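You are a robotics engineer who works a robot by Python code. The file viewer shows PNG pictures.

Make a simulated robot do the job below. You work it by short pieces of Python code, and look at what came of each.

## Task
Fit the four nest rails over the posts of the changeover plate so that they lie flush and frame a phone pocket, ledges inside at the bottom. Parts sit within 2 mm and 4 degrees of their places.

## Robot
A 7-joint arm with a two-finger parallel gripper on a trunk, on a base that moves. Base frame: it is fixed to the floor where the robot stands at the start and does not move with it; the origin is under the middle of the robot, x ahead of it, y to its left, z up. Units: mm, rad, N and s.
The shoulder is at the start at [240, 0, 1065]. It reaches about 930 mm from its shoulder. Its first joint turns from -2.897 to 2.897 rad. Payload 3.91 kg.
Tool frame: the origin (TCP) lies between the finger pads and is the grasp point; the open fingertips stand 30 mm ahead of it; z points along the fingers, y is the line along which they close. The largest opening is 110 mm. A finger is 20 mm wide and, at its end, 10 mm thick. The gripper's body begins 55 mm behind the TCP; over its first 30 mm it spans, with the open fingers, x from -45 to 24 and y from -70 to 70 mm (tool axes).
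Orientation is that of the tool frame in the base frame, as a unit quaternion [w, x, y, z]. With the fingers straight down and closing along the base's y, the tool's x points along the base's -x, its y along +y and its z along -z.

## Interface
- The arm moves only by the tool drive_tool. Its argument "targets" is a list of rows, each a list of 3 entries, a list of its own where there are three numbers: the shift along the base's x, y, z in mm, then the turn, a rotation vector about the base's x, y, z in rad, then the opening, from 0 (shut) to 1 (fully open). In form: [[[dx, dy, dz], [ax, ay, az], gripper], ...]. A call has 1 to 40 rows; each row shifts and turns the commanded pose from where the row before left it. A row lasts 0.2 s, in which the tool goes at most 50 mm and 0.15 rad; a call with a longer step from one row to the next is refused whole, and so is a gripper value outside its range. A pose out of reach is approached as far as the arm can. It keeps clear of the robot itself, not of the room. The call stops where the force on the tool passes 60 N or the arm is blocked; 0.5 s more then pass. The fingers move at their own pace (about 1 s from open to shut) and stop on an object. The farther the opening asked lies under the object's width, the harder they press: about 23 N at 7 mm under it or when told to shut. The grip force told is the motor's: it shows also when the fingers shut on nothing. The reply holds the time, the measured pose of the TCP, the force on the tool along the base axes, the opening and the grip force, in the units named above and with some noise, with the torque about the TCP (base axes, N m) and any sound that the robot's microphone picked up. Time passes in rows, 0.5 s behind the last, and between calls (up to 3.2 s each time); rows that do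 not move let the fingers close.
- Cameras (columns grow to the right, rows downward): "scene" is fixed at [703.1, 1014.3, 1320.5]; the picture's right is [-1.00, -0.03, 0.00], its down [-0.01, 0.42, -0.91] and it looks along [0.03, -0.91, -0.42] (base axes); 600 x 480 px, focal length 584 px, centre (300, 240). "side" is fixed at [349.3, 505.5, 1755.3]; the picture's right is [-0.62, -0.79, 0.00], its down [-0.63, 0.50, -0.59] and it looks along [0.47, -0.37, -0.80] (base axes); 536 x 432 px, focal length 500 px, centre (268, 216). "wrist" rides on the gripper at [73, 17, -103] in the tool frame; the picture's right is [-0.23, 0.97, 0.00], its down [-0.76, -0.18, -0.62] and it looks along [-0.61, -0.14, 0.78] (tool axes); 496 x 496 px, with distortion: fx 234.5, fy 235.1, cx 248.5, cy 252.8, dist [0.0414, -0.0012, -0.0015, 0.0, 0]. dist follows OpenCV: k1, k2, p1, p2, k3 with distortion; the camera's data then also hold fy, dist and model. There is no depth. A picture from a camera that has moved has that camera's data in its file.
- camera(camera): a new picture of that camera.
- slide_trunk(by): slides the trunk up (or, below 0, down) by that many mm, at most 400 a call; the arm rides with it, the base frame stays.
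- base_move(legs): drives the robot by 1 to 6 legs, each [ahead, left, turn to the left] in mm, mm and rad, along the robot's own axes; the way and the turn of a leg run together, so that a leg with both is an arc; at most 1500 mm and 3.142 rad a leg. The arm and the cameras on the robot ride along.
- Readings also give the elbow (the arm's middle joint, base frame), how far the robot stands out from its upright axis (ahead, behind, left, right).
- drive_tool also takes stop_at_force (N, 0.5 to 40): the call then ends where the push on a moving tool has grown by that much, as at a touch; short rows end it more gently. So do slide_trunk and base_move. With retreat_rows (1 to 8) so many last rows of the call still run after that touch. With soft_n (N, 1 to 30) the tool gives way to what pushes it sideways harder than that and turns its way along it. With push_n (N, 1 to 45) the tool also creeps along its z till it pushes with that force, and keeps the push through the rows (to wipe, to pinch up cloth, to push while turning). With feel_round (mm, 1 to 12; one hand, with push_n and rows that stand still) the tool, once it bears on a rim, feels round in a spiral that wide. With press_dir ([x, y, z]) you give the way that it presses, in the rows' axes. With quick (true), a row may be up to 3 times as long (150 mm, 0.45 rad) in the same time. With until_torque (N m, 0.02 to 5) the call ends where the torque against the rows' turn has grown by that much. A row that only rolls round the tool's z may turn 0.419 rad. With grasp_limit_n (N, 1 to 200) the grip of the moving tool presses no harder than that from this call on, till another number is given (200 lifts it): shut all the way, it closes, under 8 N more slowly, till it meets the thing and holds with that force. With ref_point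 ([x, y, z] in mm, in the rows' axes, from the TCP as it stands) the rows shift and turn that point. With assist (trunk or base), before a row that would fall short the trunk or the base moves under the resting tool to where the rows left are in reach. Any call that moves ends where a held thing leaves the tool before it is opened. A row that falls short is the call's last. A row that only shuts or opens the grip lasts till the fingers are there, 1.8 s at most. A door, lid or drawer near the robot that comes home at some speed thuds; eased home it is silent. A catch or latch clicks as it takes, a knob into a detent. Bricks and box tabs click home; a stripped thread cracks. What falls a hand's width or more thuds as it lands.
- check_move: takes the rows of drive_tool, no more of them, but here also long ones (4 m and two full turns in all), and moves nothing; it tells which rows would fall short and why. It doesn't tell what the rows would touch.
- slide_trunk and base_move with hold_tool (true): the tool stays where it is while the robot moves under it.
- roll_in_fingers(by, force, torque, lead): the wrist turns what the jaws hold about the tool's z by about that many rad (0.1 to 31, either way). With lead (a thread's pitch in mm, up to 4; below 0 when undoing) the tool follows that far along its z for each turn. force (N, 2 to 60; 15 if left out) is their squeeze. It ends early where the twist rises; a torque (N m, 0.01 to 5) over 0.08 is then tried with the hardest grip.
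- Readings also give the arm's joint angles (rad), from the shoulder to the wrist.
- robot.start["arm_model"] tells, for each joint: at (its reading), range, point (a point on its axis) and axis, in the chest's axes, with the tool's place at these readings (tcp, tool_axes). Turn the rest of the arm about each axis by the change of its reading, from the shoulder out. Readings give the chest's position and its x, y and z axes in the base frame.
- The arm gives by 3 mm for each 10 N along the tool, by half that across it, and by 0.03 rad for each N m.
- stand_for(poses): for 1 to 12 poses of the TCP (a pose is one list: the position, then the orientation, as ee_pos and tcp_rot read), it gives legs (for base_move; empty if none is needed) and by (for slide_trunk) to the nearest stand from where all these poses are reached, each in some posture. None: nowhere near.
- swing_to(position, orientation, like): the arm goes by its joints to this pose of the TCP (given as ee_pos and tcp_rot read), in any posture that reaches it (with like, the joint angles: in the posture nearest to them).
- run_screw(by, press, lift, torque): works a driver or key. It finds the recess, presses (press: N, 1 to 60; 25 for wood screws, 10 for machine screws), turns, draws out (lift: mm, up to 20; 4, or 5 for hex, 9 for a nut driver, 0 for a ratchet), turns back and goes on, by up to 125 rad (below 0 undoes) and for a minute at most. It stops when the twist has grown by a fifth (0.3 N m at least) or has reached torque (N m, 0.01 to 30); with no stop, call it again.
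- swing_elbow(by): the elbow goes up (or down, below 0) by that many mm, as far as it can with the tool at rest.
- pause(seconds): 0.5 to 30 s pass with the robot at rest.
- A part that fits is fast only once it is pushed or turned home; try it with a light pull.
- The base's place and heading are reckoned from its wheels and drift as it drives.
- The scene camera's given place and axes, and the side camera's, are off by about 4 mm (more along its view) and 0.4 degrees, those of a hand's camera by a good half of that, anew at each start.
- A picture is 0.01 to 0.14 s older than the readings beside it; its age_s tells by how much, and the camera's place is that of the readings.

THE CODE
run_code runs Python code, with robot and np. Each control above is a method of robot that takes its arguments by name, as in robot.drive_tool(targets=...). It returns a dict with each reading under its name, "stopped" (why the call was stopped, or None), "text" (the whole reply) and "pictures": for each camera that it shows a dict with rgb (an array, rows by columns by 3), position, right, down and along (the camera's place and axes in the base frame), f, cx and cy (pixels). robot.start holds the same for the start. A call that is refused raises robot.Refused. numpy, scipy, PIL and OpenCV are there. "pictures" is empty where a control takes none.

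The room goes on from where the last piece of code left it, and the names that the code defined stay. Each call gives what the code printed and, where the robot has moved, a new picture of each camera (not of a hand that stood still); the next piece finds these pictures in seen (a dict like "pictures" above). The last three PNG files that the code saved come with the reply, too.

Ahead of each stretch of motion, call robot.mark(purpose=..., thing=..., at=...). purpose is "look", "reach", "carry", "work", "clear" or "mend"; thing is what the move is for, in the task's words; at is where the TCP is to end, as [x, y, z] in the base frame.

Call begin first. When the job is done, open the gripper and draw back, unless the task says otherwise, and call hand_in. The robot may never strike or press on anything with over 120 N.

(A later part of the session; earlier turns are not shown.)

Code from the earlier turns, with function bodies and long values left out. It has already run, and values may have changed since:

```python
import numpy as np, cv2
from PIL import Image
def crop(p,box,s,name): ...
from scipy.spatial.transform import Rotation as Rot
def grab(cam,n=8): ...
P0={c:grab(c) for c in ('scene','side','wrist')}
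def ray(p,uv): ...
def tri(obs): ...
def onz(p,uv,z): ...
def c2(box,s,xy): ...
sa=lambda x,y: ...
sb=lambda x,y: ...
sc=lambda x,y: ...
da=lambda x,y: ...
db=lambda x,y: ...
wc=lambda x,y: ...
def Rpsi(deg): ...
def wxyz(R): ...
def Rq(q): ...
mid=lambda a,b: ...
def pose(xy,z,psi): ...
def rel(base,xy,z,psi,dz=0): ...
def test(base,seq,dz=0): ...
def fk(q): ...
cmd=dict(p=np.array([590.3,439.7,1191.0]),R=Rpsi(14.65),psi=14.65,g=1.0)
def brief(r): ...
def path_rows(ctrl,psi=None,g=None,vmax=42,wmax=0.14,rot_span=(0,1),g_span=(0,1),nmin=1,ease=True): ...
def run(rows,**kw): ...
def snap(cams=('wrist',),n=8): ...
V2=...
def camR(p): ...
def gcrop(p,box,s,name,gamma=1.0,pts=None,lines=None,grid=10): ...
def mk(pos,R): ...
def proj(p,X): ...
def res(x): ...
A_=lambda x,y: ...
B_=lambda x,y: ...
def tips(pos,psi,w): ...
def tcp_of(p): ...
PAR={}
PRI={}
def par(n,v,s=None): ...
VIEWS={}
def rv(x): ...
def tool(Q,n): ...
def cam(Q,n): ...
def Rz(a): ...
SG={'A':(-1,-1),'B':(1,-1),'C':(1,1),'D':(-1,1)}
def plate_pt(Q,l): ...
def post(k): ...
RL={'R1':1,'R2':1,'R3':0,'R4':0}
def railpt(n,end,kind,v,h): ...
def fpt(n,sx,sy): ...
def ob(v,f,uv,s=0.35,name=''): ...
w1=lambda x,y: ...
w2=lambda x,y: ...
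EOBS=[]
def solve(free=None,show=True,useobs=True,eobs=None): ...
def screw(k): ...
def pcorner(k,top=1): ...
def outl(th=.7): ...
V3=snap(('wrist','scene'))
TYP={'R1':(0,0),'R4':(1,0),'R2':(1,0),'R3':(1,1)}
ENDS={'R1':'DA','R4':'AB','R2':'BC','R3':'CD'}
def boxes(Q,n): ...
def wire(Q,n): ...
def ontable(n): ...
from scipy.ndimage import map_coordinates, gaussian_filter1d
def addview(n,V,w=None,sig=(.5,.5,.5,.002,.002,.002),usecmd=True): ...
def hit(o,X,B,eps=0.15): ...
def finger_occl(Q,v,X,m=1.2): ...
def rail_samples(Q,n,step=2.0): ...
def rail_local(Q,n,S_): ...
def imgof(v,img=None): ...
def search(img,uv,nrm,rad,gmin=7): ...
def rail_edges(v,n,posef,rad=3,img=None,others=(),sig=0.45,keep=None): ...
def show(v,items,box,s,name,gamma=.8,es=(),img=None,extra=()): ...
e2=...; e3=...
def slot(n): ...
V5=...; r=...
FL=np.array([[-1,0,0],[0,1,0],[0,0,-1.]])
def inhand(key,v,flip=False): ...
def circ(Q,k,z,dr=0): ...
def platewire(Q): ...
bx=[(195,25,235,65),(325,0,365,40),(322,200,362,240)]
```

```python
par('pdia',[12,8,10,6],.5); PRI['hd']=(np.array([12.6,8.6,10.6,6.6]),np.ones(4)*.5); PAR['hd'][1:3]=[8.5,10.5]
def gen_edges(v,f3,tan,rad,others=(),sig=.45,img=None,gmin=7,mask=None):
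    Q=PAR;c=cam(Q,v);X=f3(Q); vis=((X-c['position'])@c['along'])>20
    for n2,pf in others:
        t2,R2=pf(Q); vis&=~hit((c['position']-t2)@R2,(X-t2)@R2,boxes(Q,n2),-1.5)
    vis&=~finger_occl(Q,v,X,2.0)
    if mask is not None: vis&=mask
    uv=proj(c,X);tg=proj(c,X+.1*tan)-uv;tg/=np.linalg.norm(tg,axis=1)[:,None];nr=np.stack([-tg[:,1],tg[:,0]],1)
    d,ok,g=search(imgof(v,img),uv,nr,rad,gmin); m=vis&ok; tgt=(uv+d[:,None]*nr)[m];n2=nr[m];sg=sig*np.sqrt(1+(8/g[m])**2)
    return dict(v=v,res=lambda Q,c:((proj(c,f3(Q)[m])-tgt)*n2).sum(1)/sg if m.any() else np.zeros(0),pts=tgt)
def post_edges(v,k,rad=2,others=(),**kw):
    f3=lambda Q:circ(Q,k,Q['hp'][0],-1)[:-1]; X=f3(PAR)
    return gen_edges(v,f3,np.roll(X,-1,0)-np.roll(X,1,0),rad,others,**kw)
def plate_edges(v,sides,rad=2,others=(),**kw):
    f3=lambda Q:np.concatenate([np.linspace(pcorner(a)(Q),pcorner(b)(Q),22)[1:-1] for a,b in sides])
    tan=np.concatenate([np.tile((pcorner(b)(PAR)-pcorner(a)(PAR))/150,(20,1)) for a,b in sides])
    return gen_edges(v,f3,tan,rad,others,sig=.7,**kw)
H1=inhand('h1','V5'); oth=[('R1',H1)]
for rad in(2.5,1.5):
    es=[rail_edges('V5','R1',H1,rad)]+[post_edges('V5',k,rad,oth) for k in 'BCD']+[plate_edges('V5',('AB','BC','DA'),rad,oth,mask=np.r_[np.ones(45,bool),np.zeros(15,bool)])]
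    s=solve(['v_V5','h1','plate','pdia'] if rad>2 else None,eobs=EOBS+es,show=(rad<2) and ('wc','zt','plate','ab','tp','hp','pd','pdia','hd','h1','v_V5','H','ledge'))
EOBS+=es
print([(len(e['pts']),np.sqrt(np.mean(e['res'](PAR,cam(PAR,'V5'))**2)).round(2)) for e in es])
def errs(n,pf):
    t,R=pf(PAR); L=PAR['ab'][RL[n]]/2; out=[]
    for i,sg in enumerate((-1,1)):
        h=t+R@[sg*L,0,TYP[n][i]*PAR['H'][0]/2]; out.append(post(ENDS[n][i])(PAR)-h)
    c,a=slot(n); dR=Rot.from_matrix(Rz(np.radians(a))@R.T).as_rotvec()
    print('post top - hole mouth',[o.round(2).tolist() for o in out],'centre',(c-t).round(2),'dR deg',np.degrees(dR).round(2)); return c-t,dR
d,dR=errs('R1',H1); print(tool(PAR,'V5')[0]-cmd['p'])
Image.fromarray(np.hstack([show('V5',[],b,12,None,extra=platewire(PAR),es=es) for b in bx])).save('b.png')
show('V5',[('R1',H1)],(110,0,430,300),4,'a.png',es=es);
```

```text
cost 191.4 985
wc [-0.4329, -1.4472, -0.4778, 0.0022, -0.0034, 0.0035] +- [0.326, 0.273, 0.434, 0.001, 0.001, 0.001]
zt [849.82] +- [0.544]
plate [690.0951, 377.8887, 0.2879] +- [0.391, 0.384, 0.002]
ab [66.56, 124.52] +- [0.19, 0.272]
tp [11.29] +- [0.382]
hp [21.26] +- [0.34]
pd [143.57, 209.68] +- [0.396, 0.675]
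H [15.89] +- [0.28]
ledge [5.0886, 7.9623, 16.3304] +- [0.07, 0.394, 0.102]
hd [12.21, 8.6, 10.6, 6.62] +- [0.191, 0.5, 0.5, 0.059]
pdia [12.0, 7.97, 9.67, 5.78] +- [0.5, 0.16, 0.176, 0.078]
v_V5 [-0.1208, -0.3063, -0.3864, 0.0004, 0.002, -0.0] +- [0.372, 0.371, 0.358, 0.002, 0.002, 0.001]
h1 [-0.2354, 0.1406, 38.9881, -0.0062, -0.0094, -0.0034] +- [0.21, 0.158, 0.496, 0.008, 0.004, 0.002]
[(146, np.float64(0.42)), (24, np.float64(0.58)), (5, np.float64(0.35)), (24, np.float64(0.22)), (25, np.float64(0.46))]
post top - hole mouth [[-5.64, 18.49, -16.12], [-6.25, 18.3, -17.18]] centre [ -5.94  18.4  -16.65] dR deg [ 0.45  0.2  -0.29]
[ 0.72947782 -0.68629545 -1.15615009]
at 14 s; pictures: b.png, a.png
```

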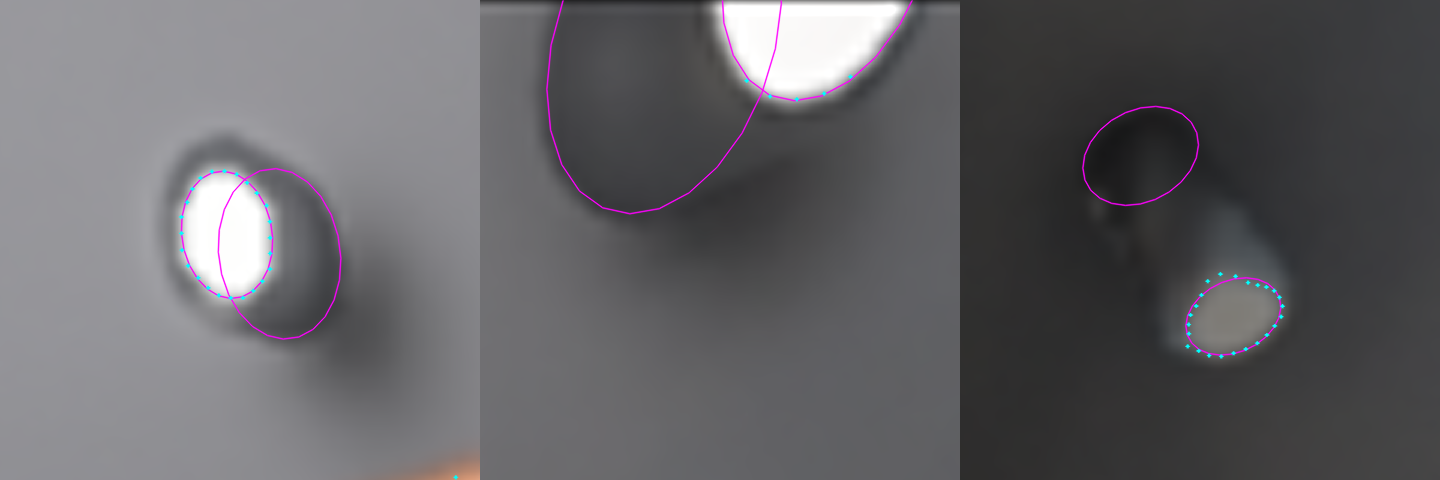

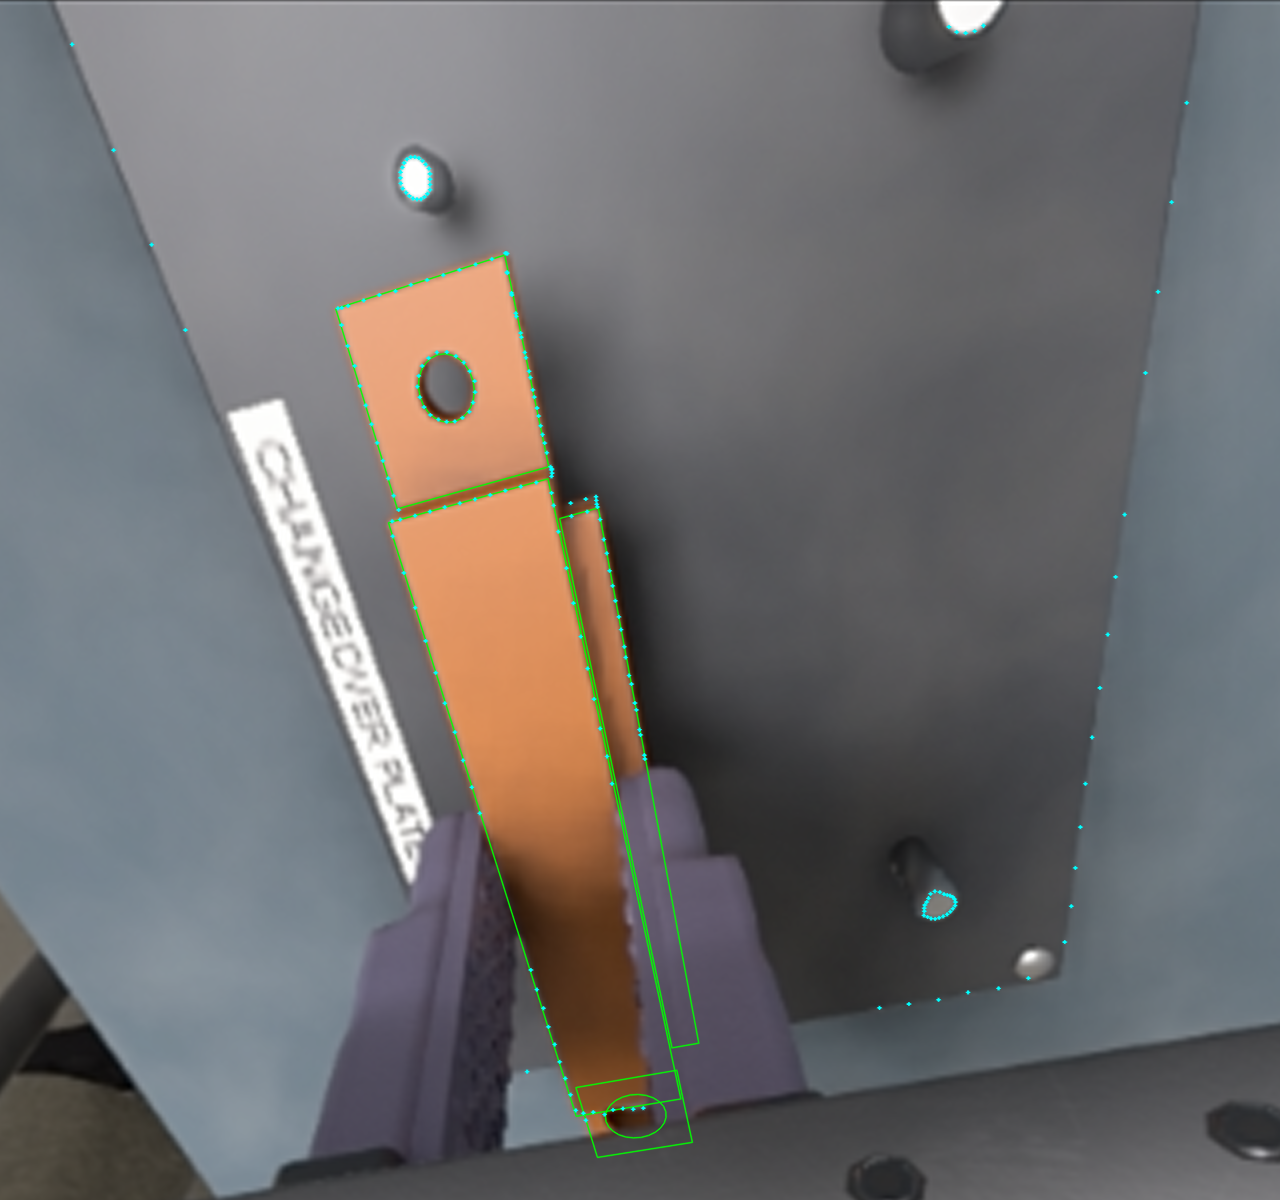

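```python
T=cmd['p']+d+[0,0,2.5]
r=run(path_rows([T+[0,0,9],T],psi=cmd['psi']+np.degrees(dR[2]),vmax=11))
V6=snap(('wrist','scene')); addview('V6',V6); H1=inhand('h1','V6'); oth=[('R1',H1)]
def measure(v,n,key,pf,posts,placed=(),sides=('AB','BC','CD','DA'),rads=(3,1.5),extra_free=()):
    oth=[(n,pf)]+list(placed)
    for rad in rads:
        es=[rail_edges(v,n,pf,rad)]+[post_edges(v,k,rad,oth) for k in posts]+([plate_edges(v,sides,rad,oth)] if sides else [])+[rail_edges(v,m,f,rad,others=[o for o in oth if o[0]!=m],sig=.8) for m,f in placed]
        s=solve(['v_'+v,key]+list(extra_free),eobs=es,useobs=False,show=rad==rads[-1])
    print([(len(e['pts']),float(np.sqrt(np.mean(e['res'](PAR,cam(PAR,v))**2)).round(2)) if len(e['pts']) else 0) for e in es])
    print('tool-cmd',(tool(PAR,v)[0]-VIEWS[v]['V']['cmd']['p']).round(2)); return es
PRI['h1']=(PAR['h1'].copy(),np.array([.2,.1,.2,.003,.003,.003]))
es=measure('V6','R1','h1',H1,'BC',sides=('BC','AB'))
d,dR=errs('R1',H1)
b=(200,72,245,117)
Image.fromarray(np.hstack([gcrop(V6['wrist'],b,14,None,.8),show('V6',[('R1',H1)],b,14,None,extra=platewire(PAR)[4:8])])).save('b.png')
show('V6',[('R1',H1)],(110,0,430,300),4,'a.png',es=es,extra=platewire(PAR));
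```

```text
t 14.9 stop None | ee [657.0, 369.6, 924.1] cmd [657.5 369.3 925. ] psi -73.78 roterr [-0.09  0.07  0.2 ] | F [0.8, -0.6, -1.6] T [0.03, 0.0, 0.0] | w 19.2 23.1 | q [0.826, 1.833, -1.48, 2.325, -1.316, 1.457, -0.105] elbow [689.9, 10.1, 1160.6] trunk [-580.0, 102.0]
cost 42.3 219
v_V6 [0.0752, 0.3583, -0.4315, 0.0001, 0.0017, 0.0007] +- [0.121, 0.12, 0.228, 0.002, 0.002, 0.001]
h1 [-0.2754, 0.1205, 39.0667, -0.0064, -0.0097, -0.0035] +- [0.046, 0.061, 0.142, 0.003, 0.002, 0.001]
[(143, 0.46), (24, 0.7), (24, 0.28), (16, 0.31)]
tool-cmd [-0.34  0.1  -0.55]
post top - hole mouth [[1.31, -0.66, -2.46], [0.75, -0.84, -3.59]] centre [ 1.03 -0.75 -3.03] dR deg [ 0.46  0.28 -0.27]
at 15 s; pictures: scene, wrist, side, b.png, a.png
```

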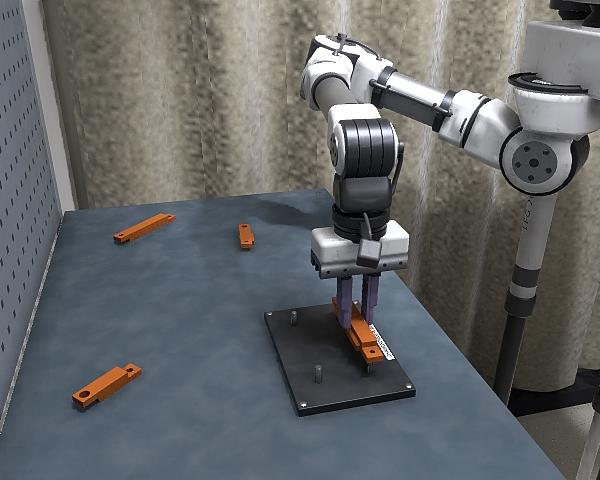

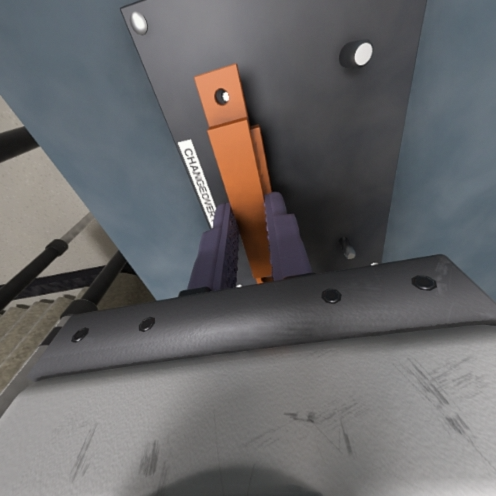

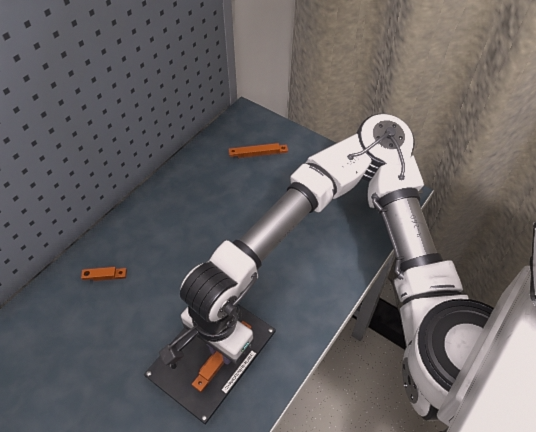

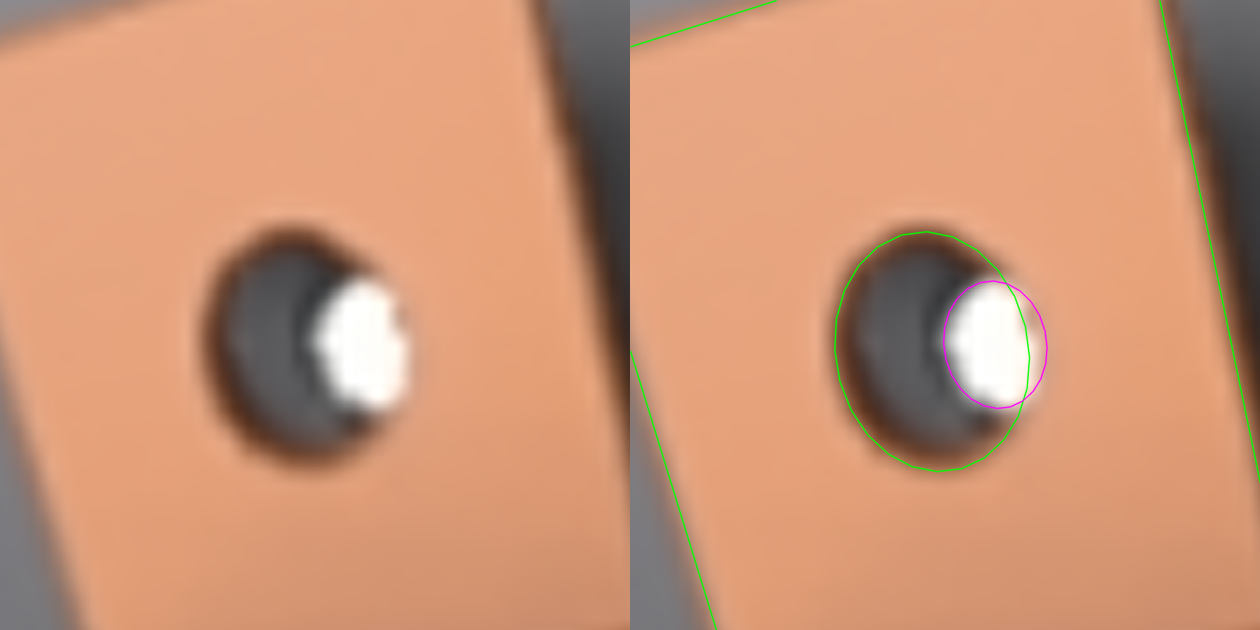

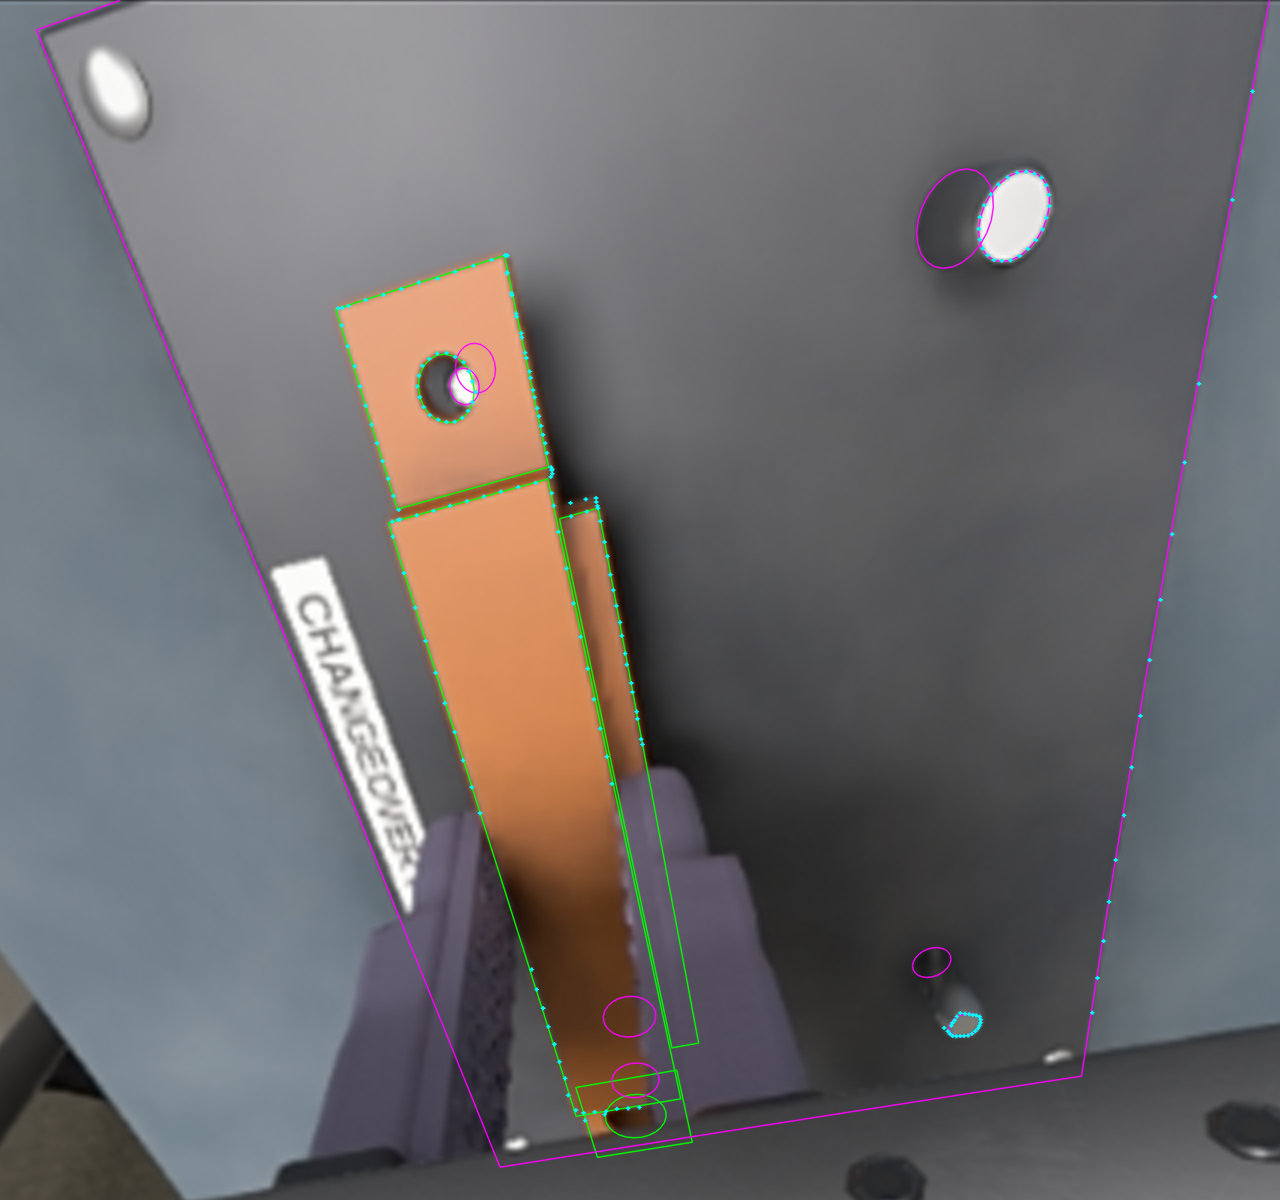

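```python
V6b=snap(('wrist',)); addview('V6b',V6b); print(tcp_of(V6b['wrist'])[0],tcp_of(V6['wrist'])[0], np.abs(V6b['wrist']['f32']-V6['wrist']['f32']).max())
H1=inhand('h1','V6b'); es=measure('V6b','R1','h1',H1,'BC',sides=('BC','AB')); d,dR=errs('R1',H1)
```

```text
[656.6643306  368.30903623 925.57026049] [656.6643306  368.30903623 925.57026049] 3.0
cost 42.5 219
v_V6b [0.0726, 0.3582, -0.4368, 0.0001, 0.0017, 0.0007] +- [0.121, 0.12, 0.228, 0.002, 0.002, 0.001]
h1 [-0.2736, 0.1202, 39.0622, -0.0064, -0.0097, -0.0034] +- [0.045, 0.061, 0.142, 0.003, 0.002, 0.001]
[(143, 0.46), (24, 0.72), (24, 0.28), (16, 0.31)]
tool-cmd [-0.34  0.1  -0.56]
post top - hole mouth [[1.3, -0.67, -2.46], [0.75, -0.84, -3.59]] centre [ 1.03 -0.75 -3.03] dR deg [ 0.46  0.28 -0.27]
at 15 s; pictures: none, as the robot has not moved
```

```python
r=run([[[0.85,-0.65,-1.4],[0,0,float(dR[2])],0.0]])
V7=snap(('wrist',)); addview('V7',V7); H1=inhand('h1','V7')
es=measure('V7','R1','h1',H1,'BC',sides=('BC','AB')); d,dR=errs('R1',H1)
Image.fromarray(np.hstack([gcrop(V7['wrist'],b,14,None,.8),show('V7',[('R1',H1)],b,14,None,extra=platewire(PAR)[4:8])])).save('b.png')
```

```text
t 15.4 stop None | ee [658.8, 368.9, 923.2] cmd [658.3 368.7 923.6] psi -74.04 roterr [-0.02  0.16  0.05] | F [-0.5, 0.5, -0.6] T [-0.03, -0.02, -0.02] | w 19.2 23.3 | q [0.826, 1.831, -1.485, 2.321, -1.319, 1.456, -0.099] elbow [688.8, 9.7, 1162.5] trunk [-580.0, 102.0]
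cost 46.1 211
v_V7 [0.0744, 0.4023, -0.3513, 0.0004, 0.0014, -0.0001] +- [0.125, 0.116, 0.233, 0.002, 0.002, 0.001]
h1 [-0.2578, 0.1252, 39.0598, -0.0064, -0.0092, -0.0036] +- [0.046, 0.061, 0.142, 0.003, 0.002, 0.001]
[(139, 0.45), (21, 0.96), (24, 0.26), (15, 0.29)]
tool-cmd [ 0.09  0.78 -0.59]
post top - hole mouth [[-0.48, -0.89, -1.11], [0.05, -0.74, -2.08]] centre [-0.22 -0.82 -1.6 ] dR deg [0.4  0.23 0.25]
at 15 s; pictures: scene, wrist, side, b.png
```

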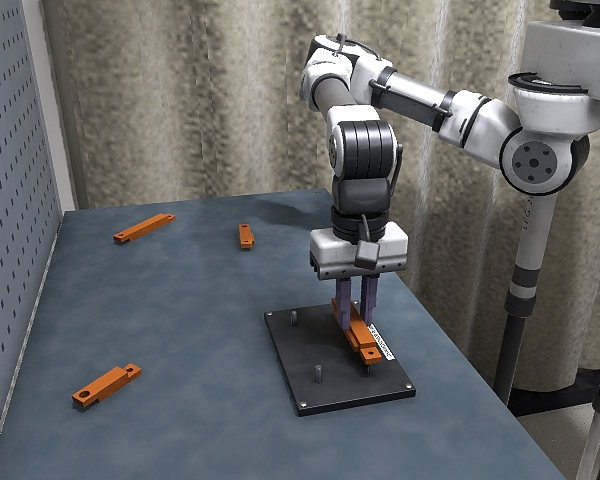

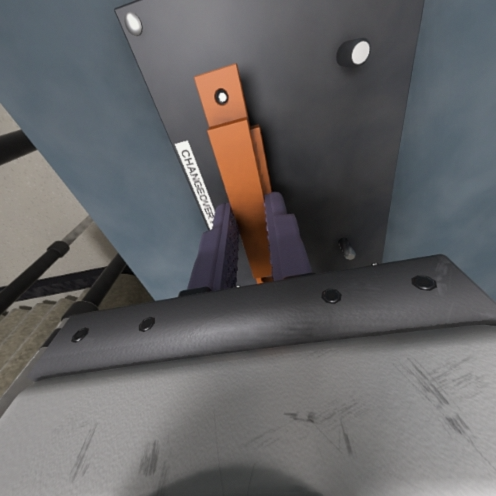

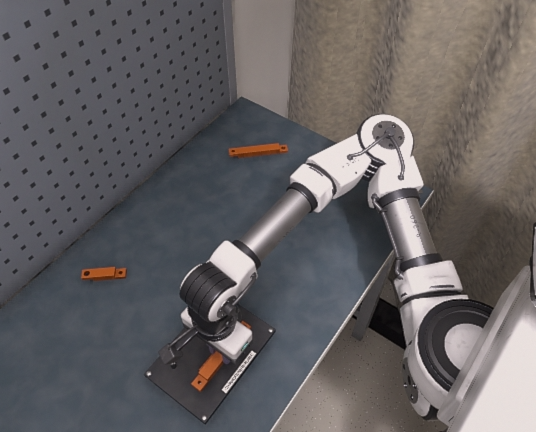

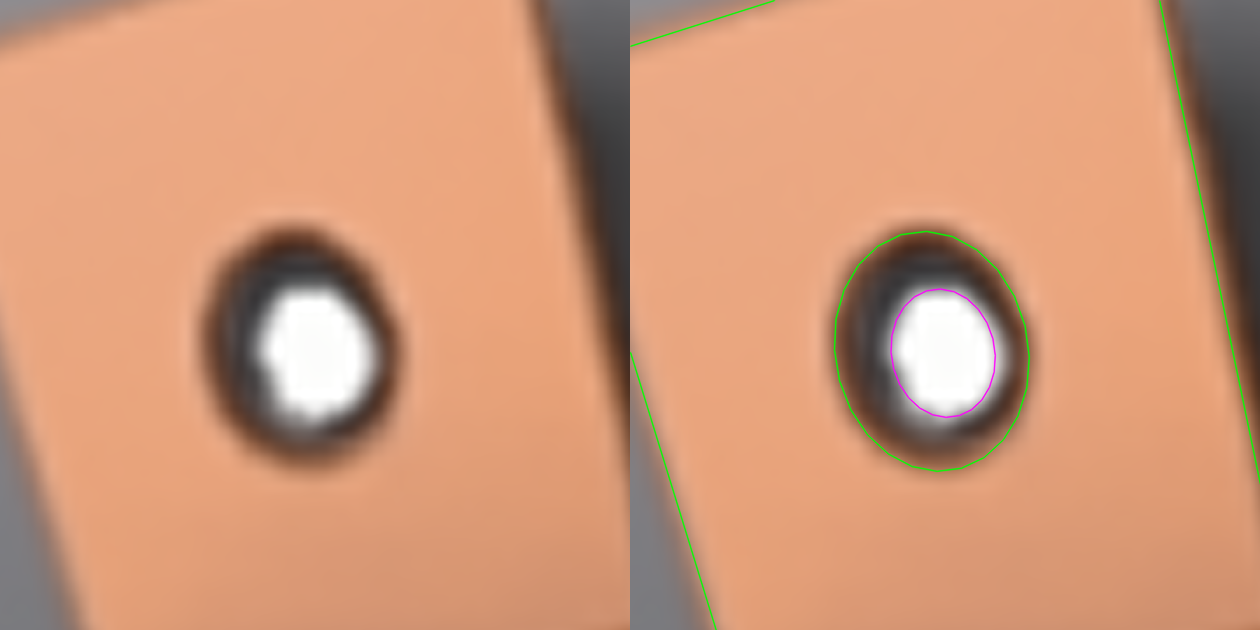

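```python
rows=[[[0,-0.55,-0.8],[0,0,0.001],0.0]]+[[[0,0,-1.3],[0,0,0],0.0]]*3+[[[0,0,-3.0],[0,0,0],0.0]]*5+[[[0,0,-1.5],[0,0,0],0.0]]*4
r=run(rows,stop_at_force=8); print(r['text'])
V8=snap(('wrist','scene')); print(tcp_of(V8['wrist'])[0])
gcrop(V8['scene'],(300,280,420,390),8,'a.png',.8);
```

```text
t 18.8 stop stopped in row 13: the force on the tool changed by as much as was asked; the commanded pose now lies on the row's line, as far along as the tool got | ee [658.6, 368.7, 903.1] cmd [658.3 368.1 897.9] psi -73.99 roterr [-0.02  0.16  0.09] | F [0.4, 0.3, 0.3] T [0.0, -0.03, 0.08] | w 19.2 22.9 | q [0.819, 1.81, -1.545, 2.334, -1.377, 1.426, -0.089] elbow [692.6, 9.5, 1149.4] trunk [-580.0, 102.0]
t: 18.8
ee_pos: [658.6, 368.7, 903.1]
tcp_rot: [-0.001, 0.601, 0.799, -0.001]
force: [0.4, 0.3, 0.3]
ft_torque: [0.0, -0.03, 0.08]
grip_width: 19.2
finger_force: 22.9
joint angles: [0.819, 1.81, -1.545, 2.334, -1.377, 1.426, -0.089]
elbow: [692.6, 9.5, 1149.4]
joints allow a turn about the tool's z of: [3.142, -2.967]
trunk travel left (down, up): [-580.0, 102.0]
robot x, y, heading: [148.9, 106.7, 0.257]
stands out: [619.0, 340.0, 340.0, 340.0]
chest position: [282.6, 143.1, 1064.8]
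chest axes: [[0.9669, 0.2551, 0.0], [-0.2551, 0.9669, 0.0], [0.0, 0.0, 1.0]]
stopped in row 13: the force on the tool changed by as much as was asked; the commanded pose now lies on the row's line, as far along as the tool got
[658.2925485  368.89221654 901.66039296]
at 19 s; pictures: scene, wrist, side, a.png
```

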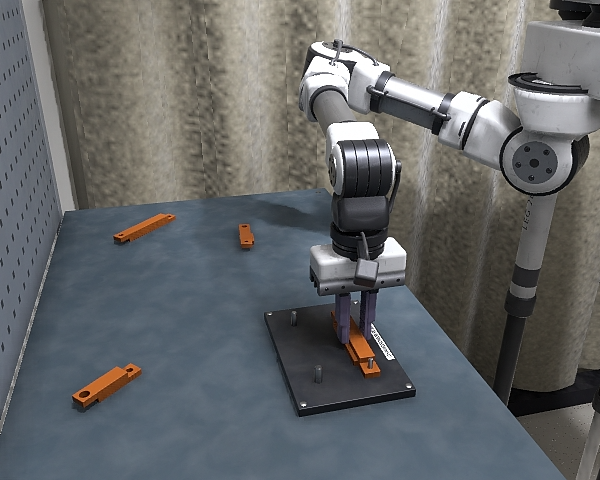

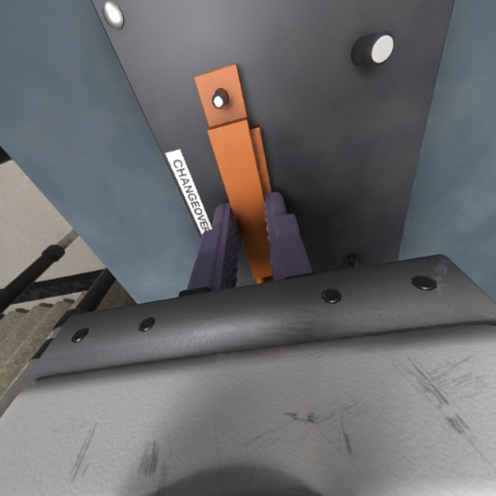

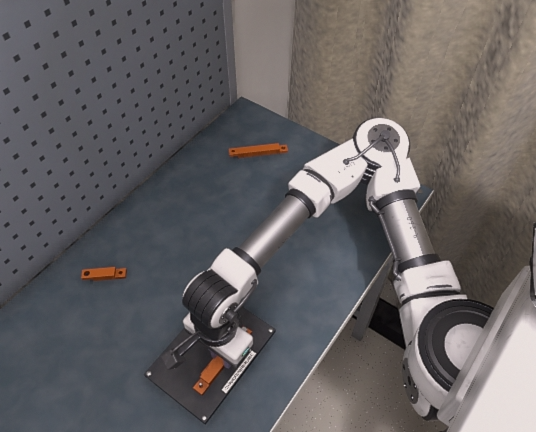

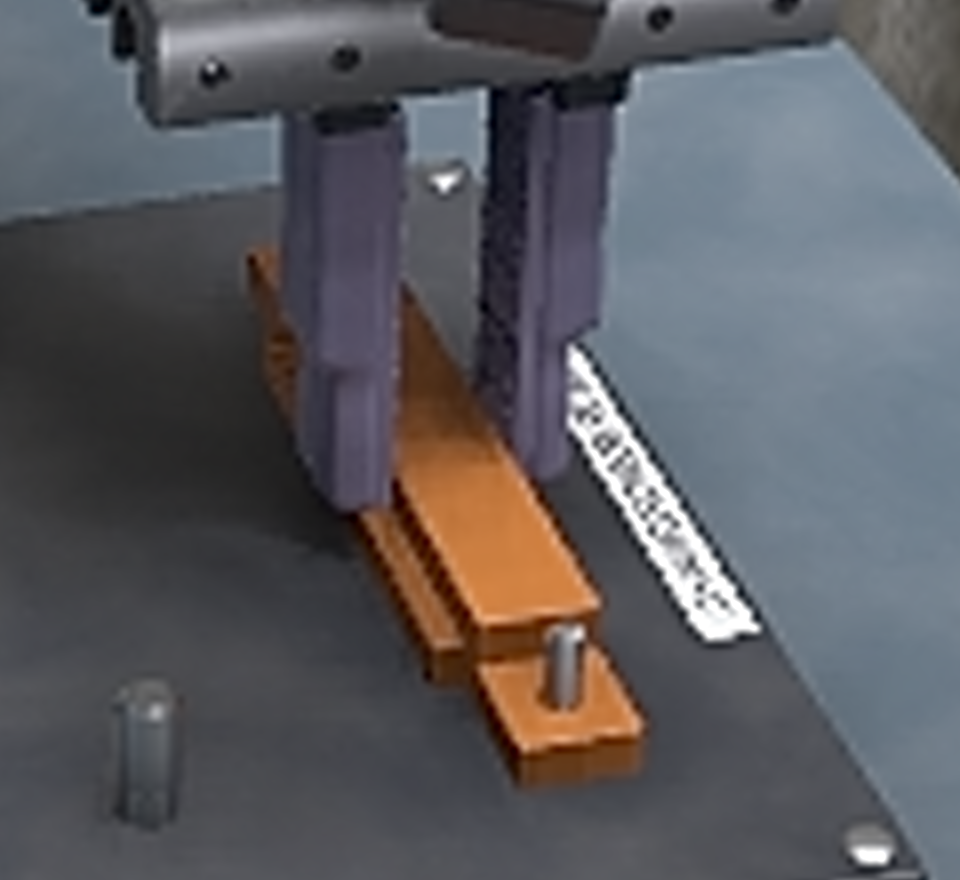

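```python
cmd['p'][2]=902.2; V8['cmd']=dict(cmd); addview('V8',V8,sig=(.6,.6,1,.002,.002,.002)); H1=inhand('h1','V8')
par('h1b',PAR['h1'],[.5,.2,.7,.01,.01,.005]); H1=inhand('h1b','V8')
es=measure('V8','R1','h1b',H1,'C',sides=('BC','DA')); d,dR=errs('R1',H1); print(PAR['hp'],tool(PAR,'V8')[0])
def seated(n,key=None):
    def f(Q):
        a,b=[post(k)(Q) for k in ENDS[n]]; dd=b-a; t=(a+b)/2-[0,0,Q['hp'][0]]; R=Rz(np.arctan2(dd[1],dd[0]))
        if key: x=Q[key]; return t+R@x[:3],R@rv(x[3:])
        return t,R
    return f
show('scene',[('R1',seated('R1'))],(300,300,400,390),10,'a.png',img=V8['scene']['f32'],extra=platewire(PAR));
```

```text
cost 57.0 194
v_V8 [-0.5838, 0.3066, -0.5391, -0.0009, 0.0019, -0.0026] +- [0.171, 0.091, 0.207, 0.002, 0.002, 0.001]
h1b [-0.2855, 0.0052, 39.2448, -0.0052, -0.009, -0.0015] +- [0.059, 0.101, 0.206, 0.006, 0.003, 0.001]
[(135, 0.55), (24, 0.26), (23, 0.79)]
tool-cmd [-0.49  0.75 -0.42]
post top - hole mouth [[0.0, -0.27, 20.37], [0.92, -0.01, 19.3]] centre [ 0.46 -0.14 19.83] dR deg [0.46 0.17 0.44]
[21.26151371] [657.81539691 368.88273298 901.78102918]
at 19 s; pictures: a.png
```

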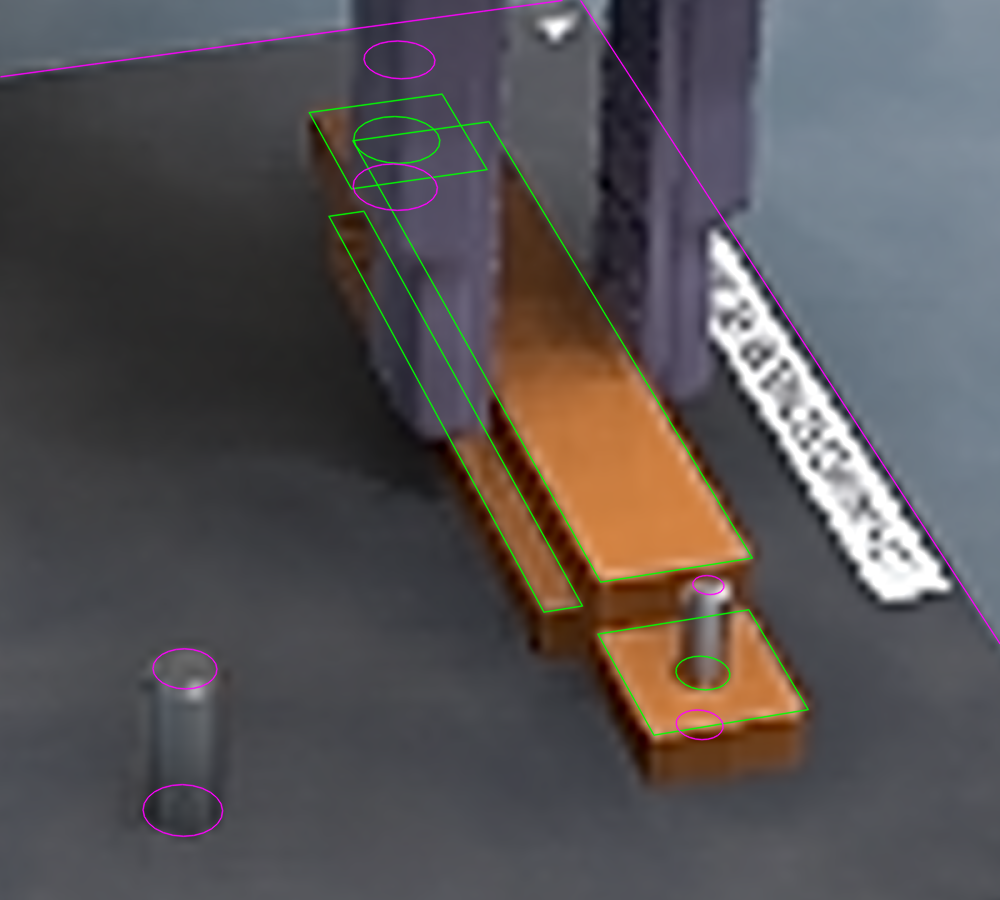

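```python
robot.mark(purpose="clear",thing="first nest rail",at=(cmd['p']+[0,0,30]).tolist())
r=run([[[0,0,0],[0,0,0],0.36],[[0,0,12.0],[0,0,0],0.36],[[0,0,18.0],[0,0,0],0.36]])
V9=snap(('wrist',)); addview('V9',V9)
x=PAR['R4']; G=np.array([x[0],x[1],889.3]); psi=np.degrees(x[2])
robot.mark(purpose="reach",thing="second nest rail (short, one high and one low lap)",at=G.tolist())
rows=path_rows([cmd['p']+[20,5,40],G+[-20,-5,90],G+[0,0,35]],psi=psi,rot_span=(0.08,0.9))
t=robot.check_move(targets=rows)['text']; print(len(rows),t)
if 'every row' in t:
    r=run(rows); V10=snap(('wrist','scene','side')); addview('V10',V10)
    def locate(v,n,rads=(6,3,1.5)):
        for rad in rads:
            e=rail_edges(v,n,ontable(n),rad); s=solve([n,'v_'+v],eobs=[e],useobs=False,show=rad==rads[-1])
        tt,R=tool(PAR,v); print('n',len(e['pts']),'rms',np.sqrt(np.mean(e['res'](PAR,cam(PAR,v))**2)).round(2),'tool-cmd',(tt-cmd['p']).round(2),'tip over table',(tt[2]-30-PAR['zt']).round(2),'rail-tool',(PAR[n][:2]-tt[:2]).round(2),'angle',np.degrees(PAR[n][2]).round(2)); return e
    e10=locate('V10','R4')
    show('V10',[('R4',ontable('R4'))],(180,70,330,250),6,'a.png',es=[e10])
    show('scene',[('R1',seated('R1'))],(300,295,400,385),10,'b.png',img=V10['scene']['f32'])
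```

```text
t 20.3 stop None | ee [659.7, 367.3, 931.3] cmd [658.3 368.1 932.2] psi -73.99 roterr [-0.02  0.16  0.09] | F [-1.5, -1.7, -0.2] T [-0.03, 0.01, -0.02] | w 39.8 0.1 | q [0.834, 1.841, -1.463, 2.32, -1.297, 1.464, -0.108] elbow [687.4, 8.3, 1168.5] trunk [-580.0, 102.0]
9 every row is in reach
t 22.5 stop None | ee [959.9, 456.0, 923.4] cmd [959.1 459.  924.3] psi -121.63 roterr [-0.21  0.14  0.2 ] | F [0.4, 0.0, 0.7] T [-0.04, -0.01, 0.02] | w 39.8 0.0 | q [0.333, 1.768, -1.714, 1.086, -1.33, 1.543, -0.03] elbow [730.6, 179.9, 1134.7] trunk [-580.0, 102.0]
cost 39.4 188
R4 [959.4538, 457.9225, -2.1287] +- [0.517, 0.514, 0.003]
v_V10 [0.0, 0.0, -0.2673, -0.0003, -0.0001, -0.0] +- [0.5, 0.5, 0.258, 0.002, 0.002, 0.002]
n 179 rms 0.51 tool-cmd [ 0.3  -1.78 -0.84] tip over table [43.64] rail-tool [0.01 0.69] angle -121.97
at 22 s; pictures: scene, wrist, side, a.png, b.png
```

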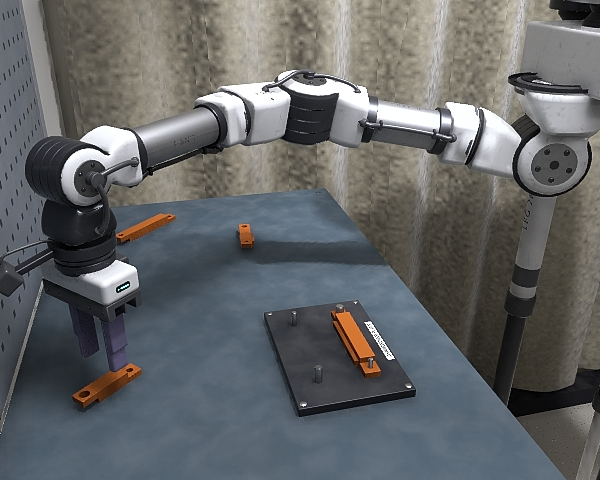

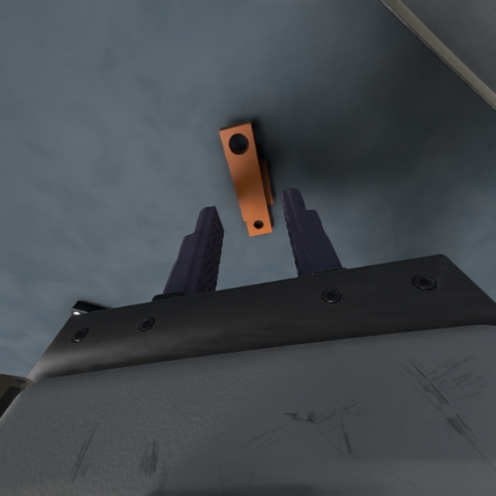

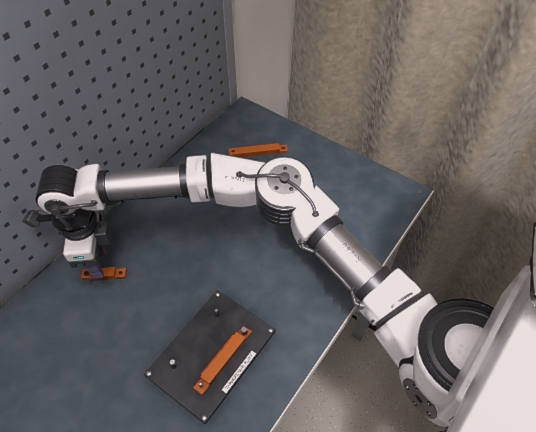

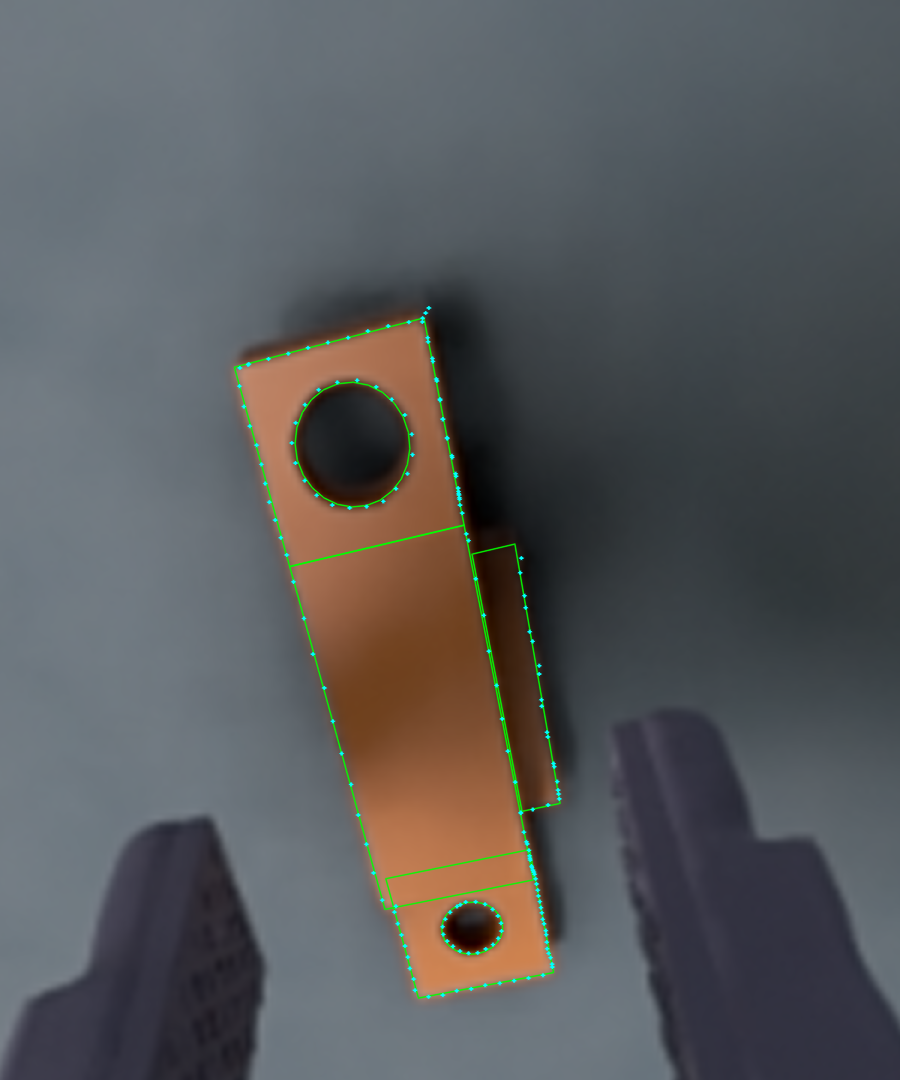

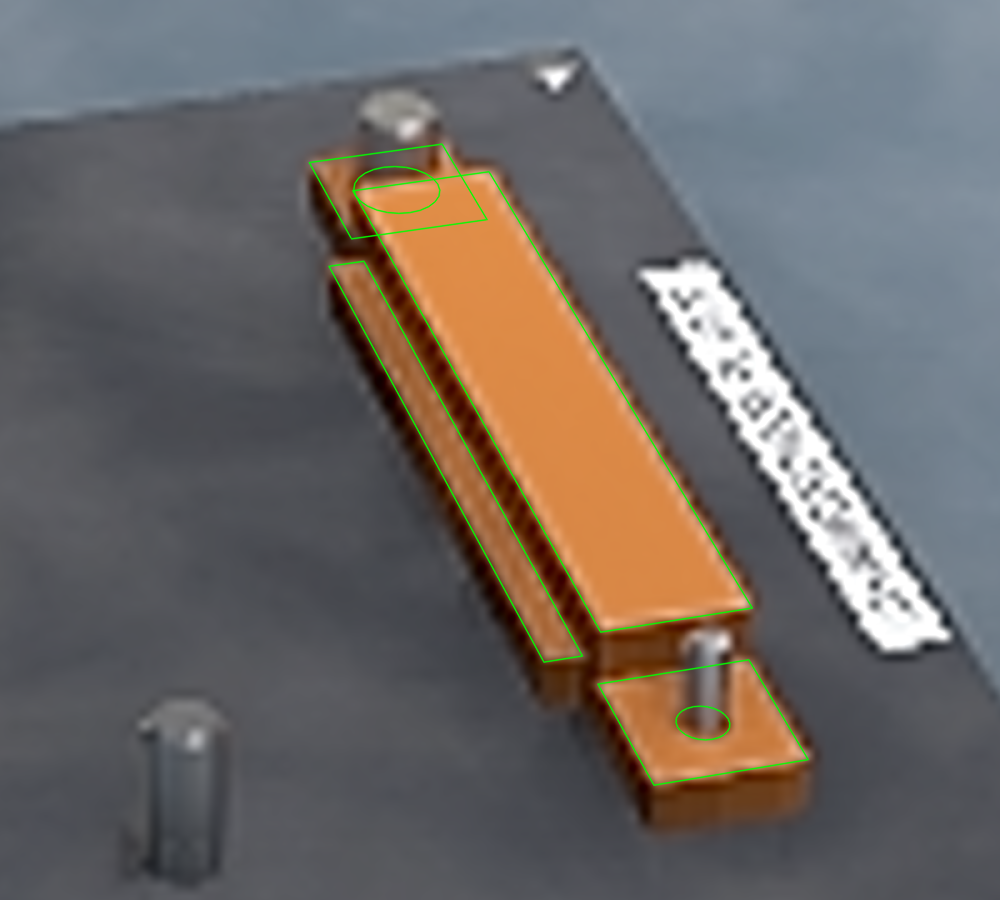

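```python
c=cam(PAR,'V10'); nn=np.array([.9636,.267,0])
print('strip',[ (onz(c,uv,850)@nn).round(0) for uv in ((382,2),(494,108))],'board',[(onz(c,uv,860)@nn).round(0) for uv in ((403,2),(494,92))],'cam',(c['position']@nn).round(0))
print([(onz(cam(PAR,'scene'),uv,850)@nn).round(0) for uv in ((66,211),(30,330),(0,430))])
par('s1',np.zeros(6),[.3,.3,.05,.001,.001,.004]); PL=[('R1',seated('R1','s1'))]
for rad in (3,1.5):
    es=[rail_edges('V9','R1',PL[0][1],rad,keep=lambda X,uv:np.hypot(np.abs(X[:,0])-62.2,X[:,1])>7)]+[post_edges('V9',k,rad) for k in 'BCD']+[plate_edges('V9',('AB','BC'),rad,PL)]
    solve(['v_V9','s1'],eobs=es,useobs=False,show=False)
es2=[rail_edges('scene','R1',PL[0][1],1.5,img=V10['scene']['f32'],sig=.7,keep=lambda X,uv:np.hypot(np.abs(X[:,0])-62.2,X[:,1])>7)]
EOBS+=es+es2+[e10]
s=solve([k for k in PAR if k not in('v_V6','v_V6b','v_V7','v_V8','h1b')],show=('wc','zt','plate','ab','tp','hp','pdia','hd','H','ledge','s1','R4','R2','R3','v_V10'))
tt,R=tool(PAR,'V10'); print(tt-cmd['p'],tt[2]-30-PAR['zt'],PAR['R4'][:2]-tt[:2])
show('V9',PL,(110,0,430,300),4,'a.png',es=es,extra=platewire(PAR));
```

```text
strip [np.float64(1161.0), np.float64(1163.0)] board [np.float64(1162.0), np.float64(1164.0)] cam 1111.0
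[np.float64(1169.0), np.float64(1164.0), np.float64(1161.0)]
cost 274.7 1650
wc [-0.4884, -1.4527, -0.505, 0.002, -0.0031, 0.0039] +- [0.261, 0.231, 0.318, 0.001, 0.001, 0.001]
zt [849.97] +- [0.349]
plate [690.3887, 377.7422, 0.2872] +- [0.268, 0.286, 0.001]
ab [66.43, 124.53] +- [0.136, 0.22]
tp [11.45] +- [0.287]
hp [21.11] +- [0.261]
H [15.94] +- [0.186]
ledge [5.0995, 7.9698, 16.3385] +- [0.057, 0.265, 0.087]
R3 [845.2842, 36.1862, 1.7562] +- [0.506, 0.547, 0.009]
R2 [1042.8043, -3.0997, -2.0959] +- [0.771, 0.958, 0.008]
R4 [959.4678, 458.2498, -2.128] +- [0.416, 0.417, 0.002]
hd [12.48, 8.27, 10.6, 6.62] +- [0.111, 0.201, 0.5, 0.057]
pdia [12.0, 7.97, 9.61, 5.81] +- [0.5, 0.16, 0.07, 0.059]
v_V10 [-0.0586, 0.2235, -0.2738, 0.0003, -0.0004, 0.0007] +- [0.408, 0.401, 0.342, 0.002, 0.002, 0.002]
s1 [0.1949, -0.1801, 0.0002, -0.0, -0.0006, -0.0002] +- [0.092, 0.088, 0.049, 0.001, 0.001, 0.001]
[ 0.2419679  -1.55612381 -0.84966457] [43.48085757] [0.07870099 0.79332054]
at 22 s; pictures: a.png
```

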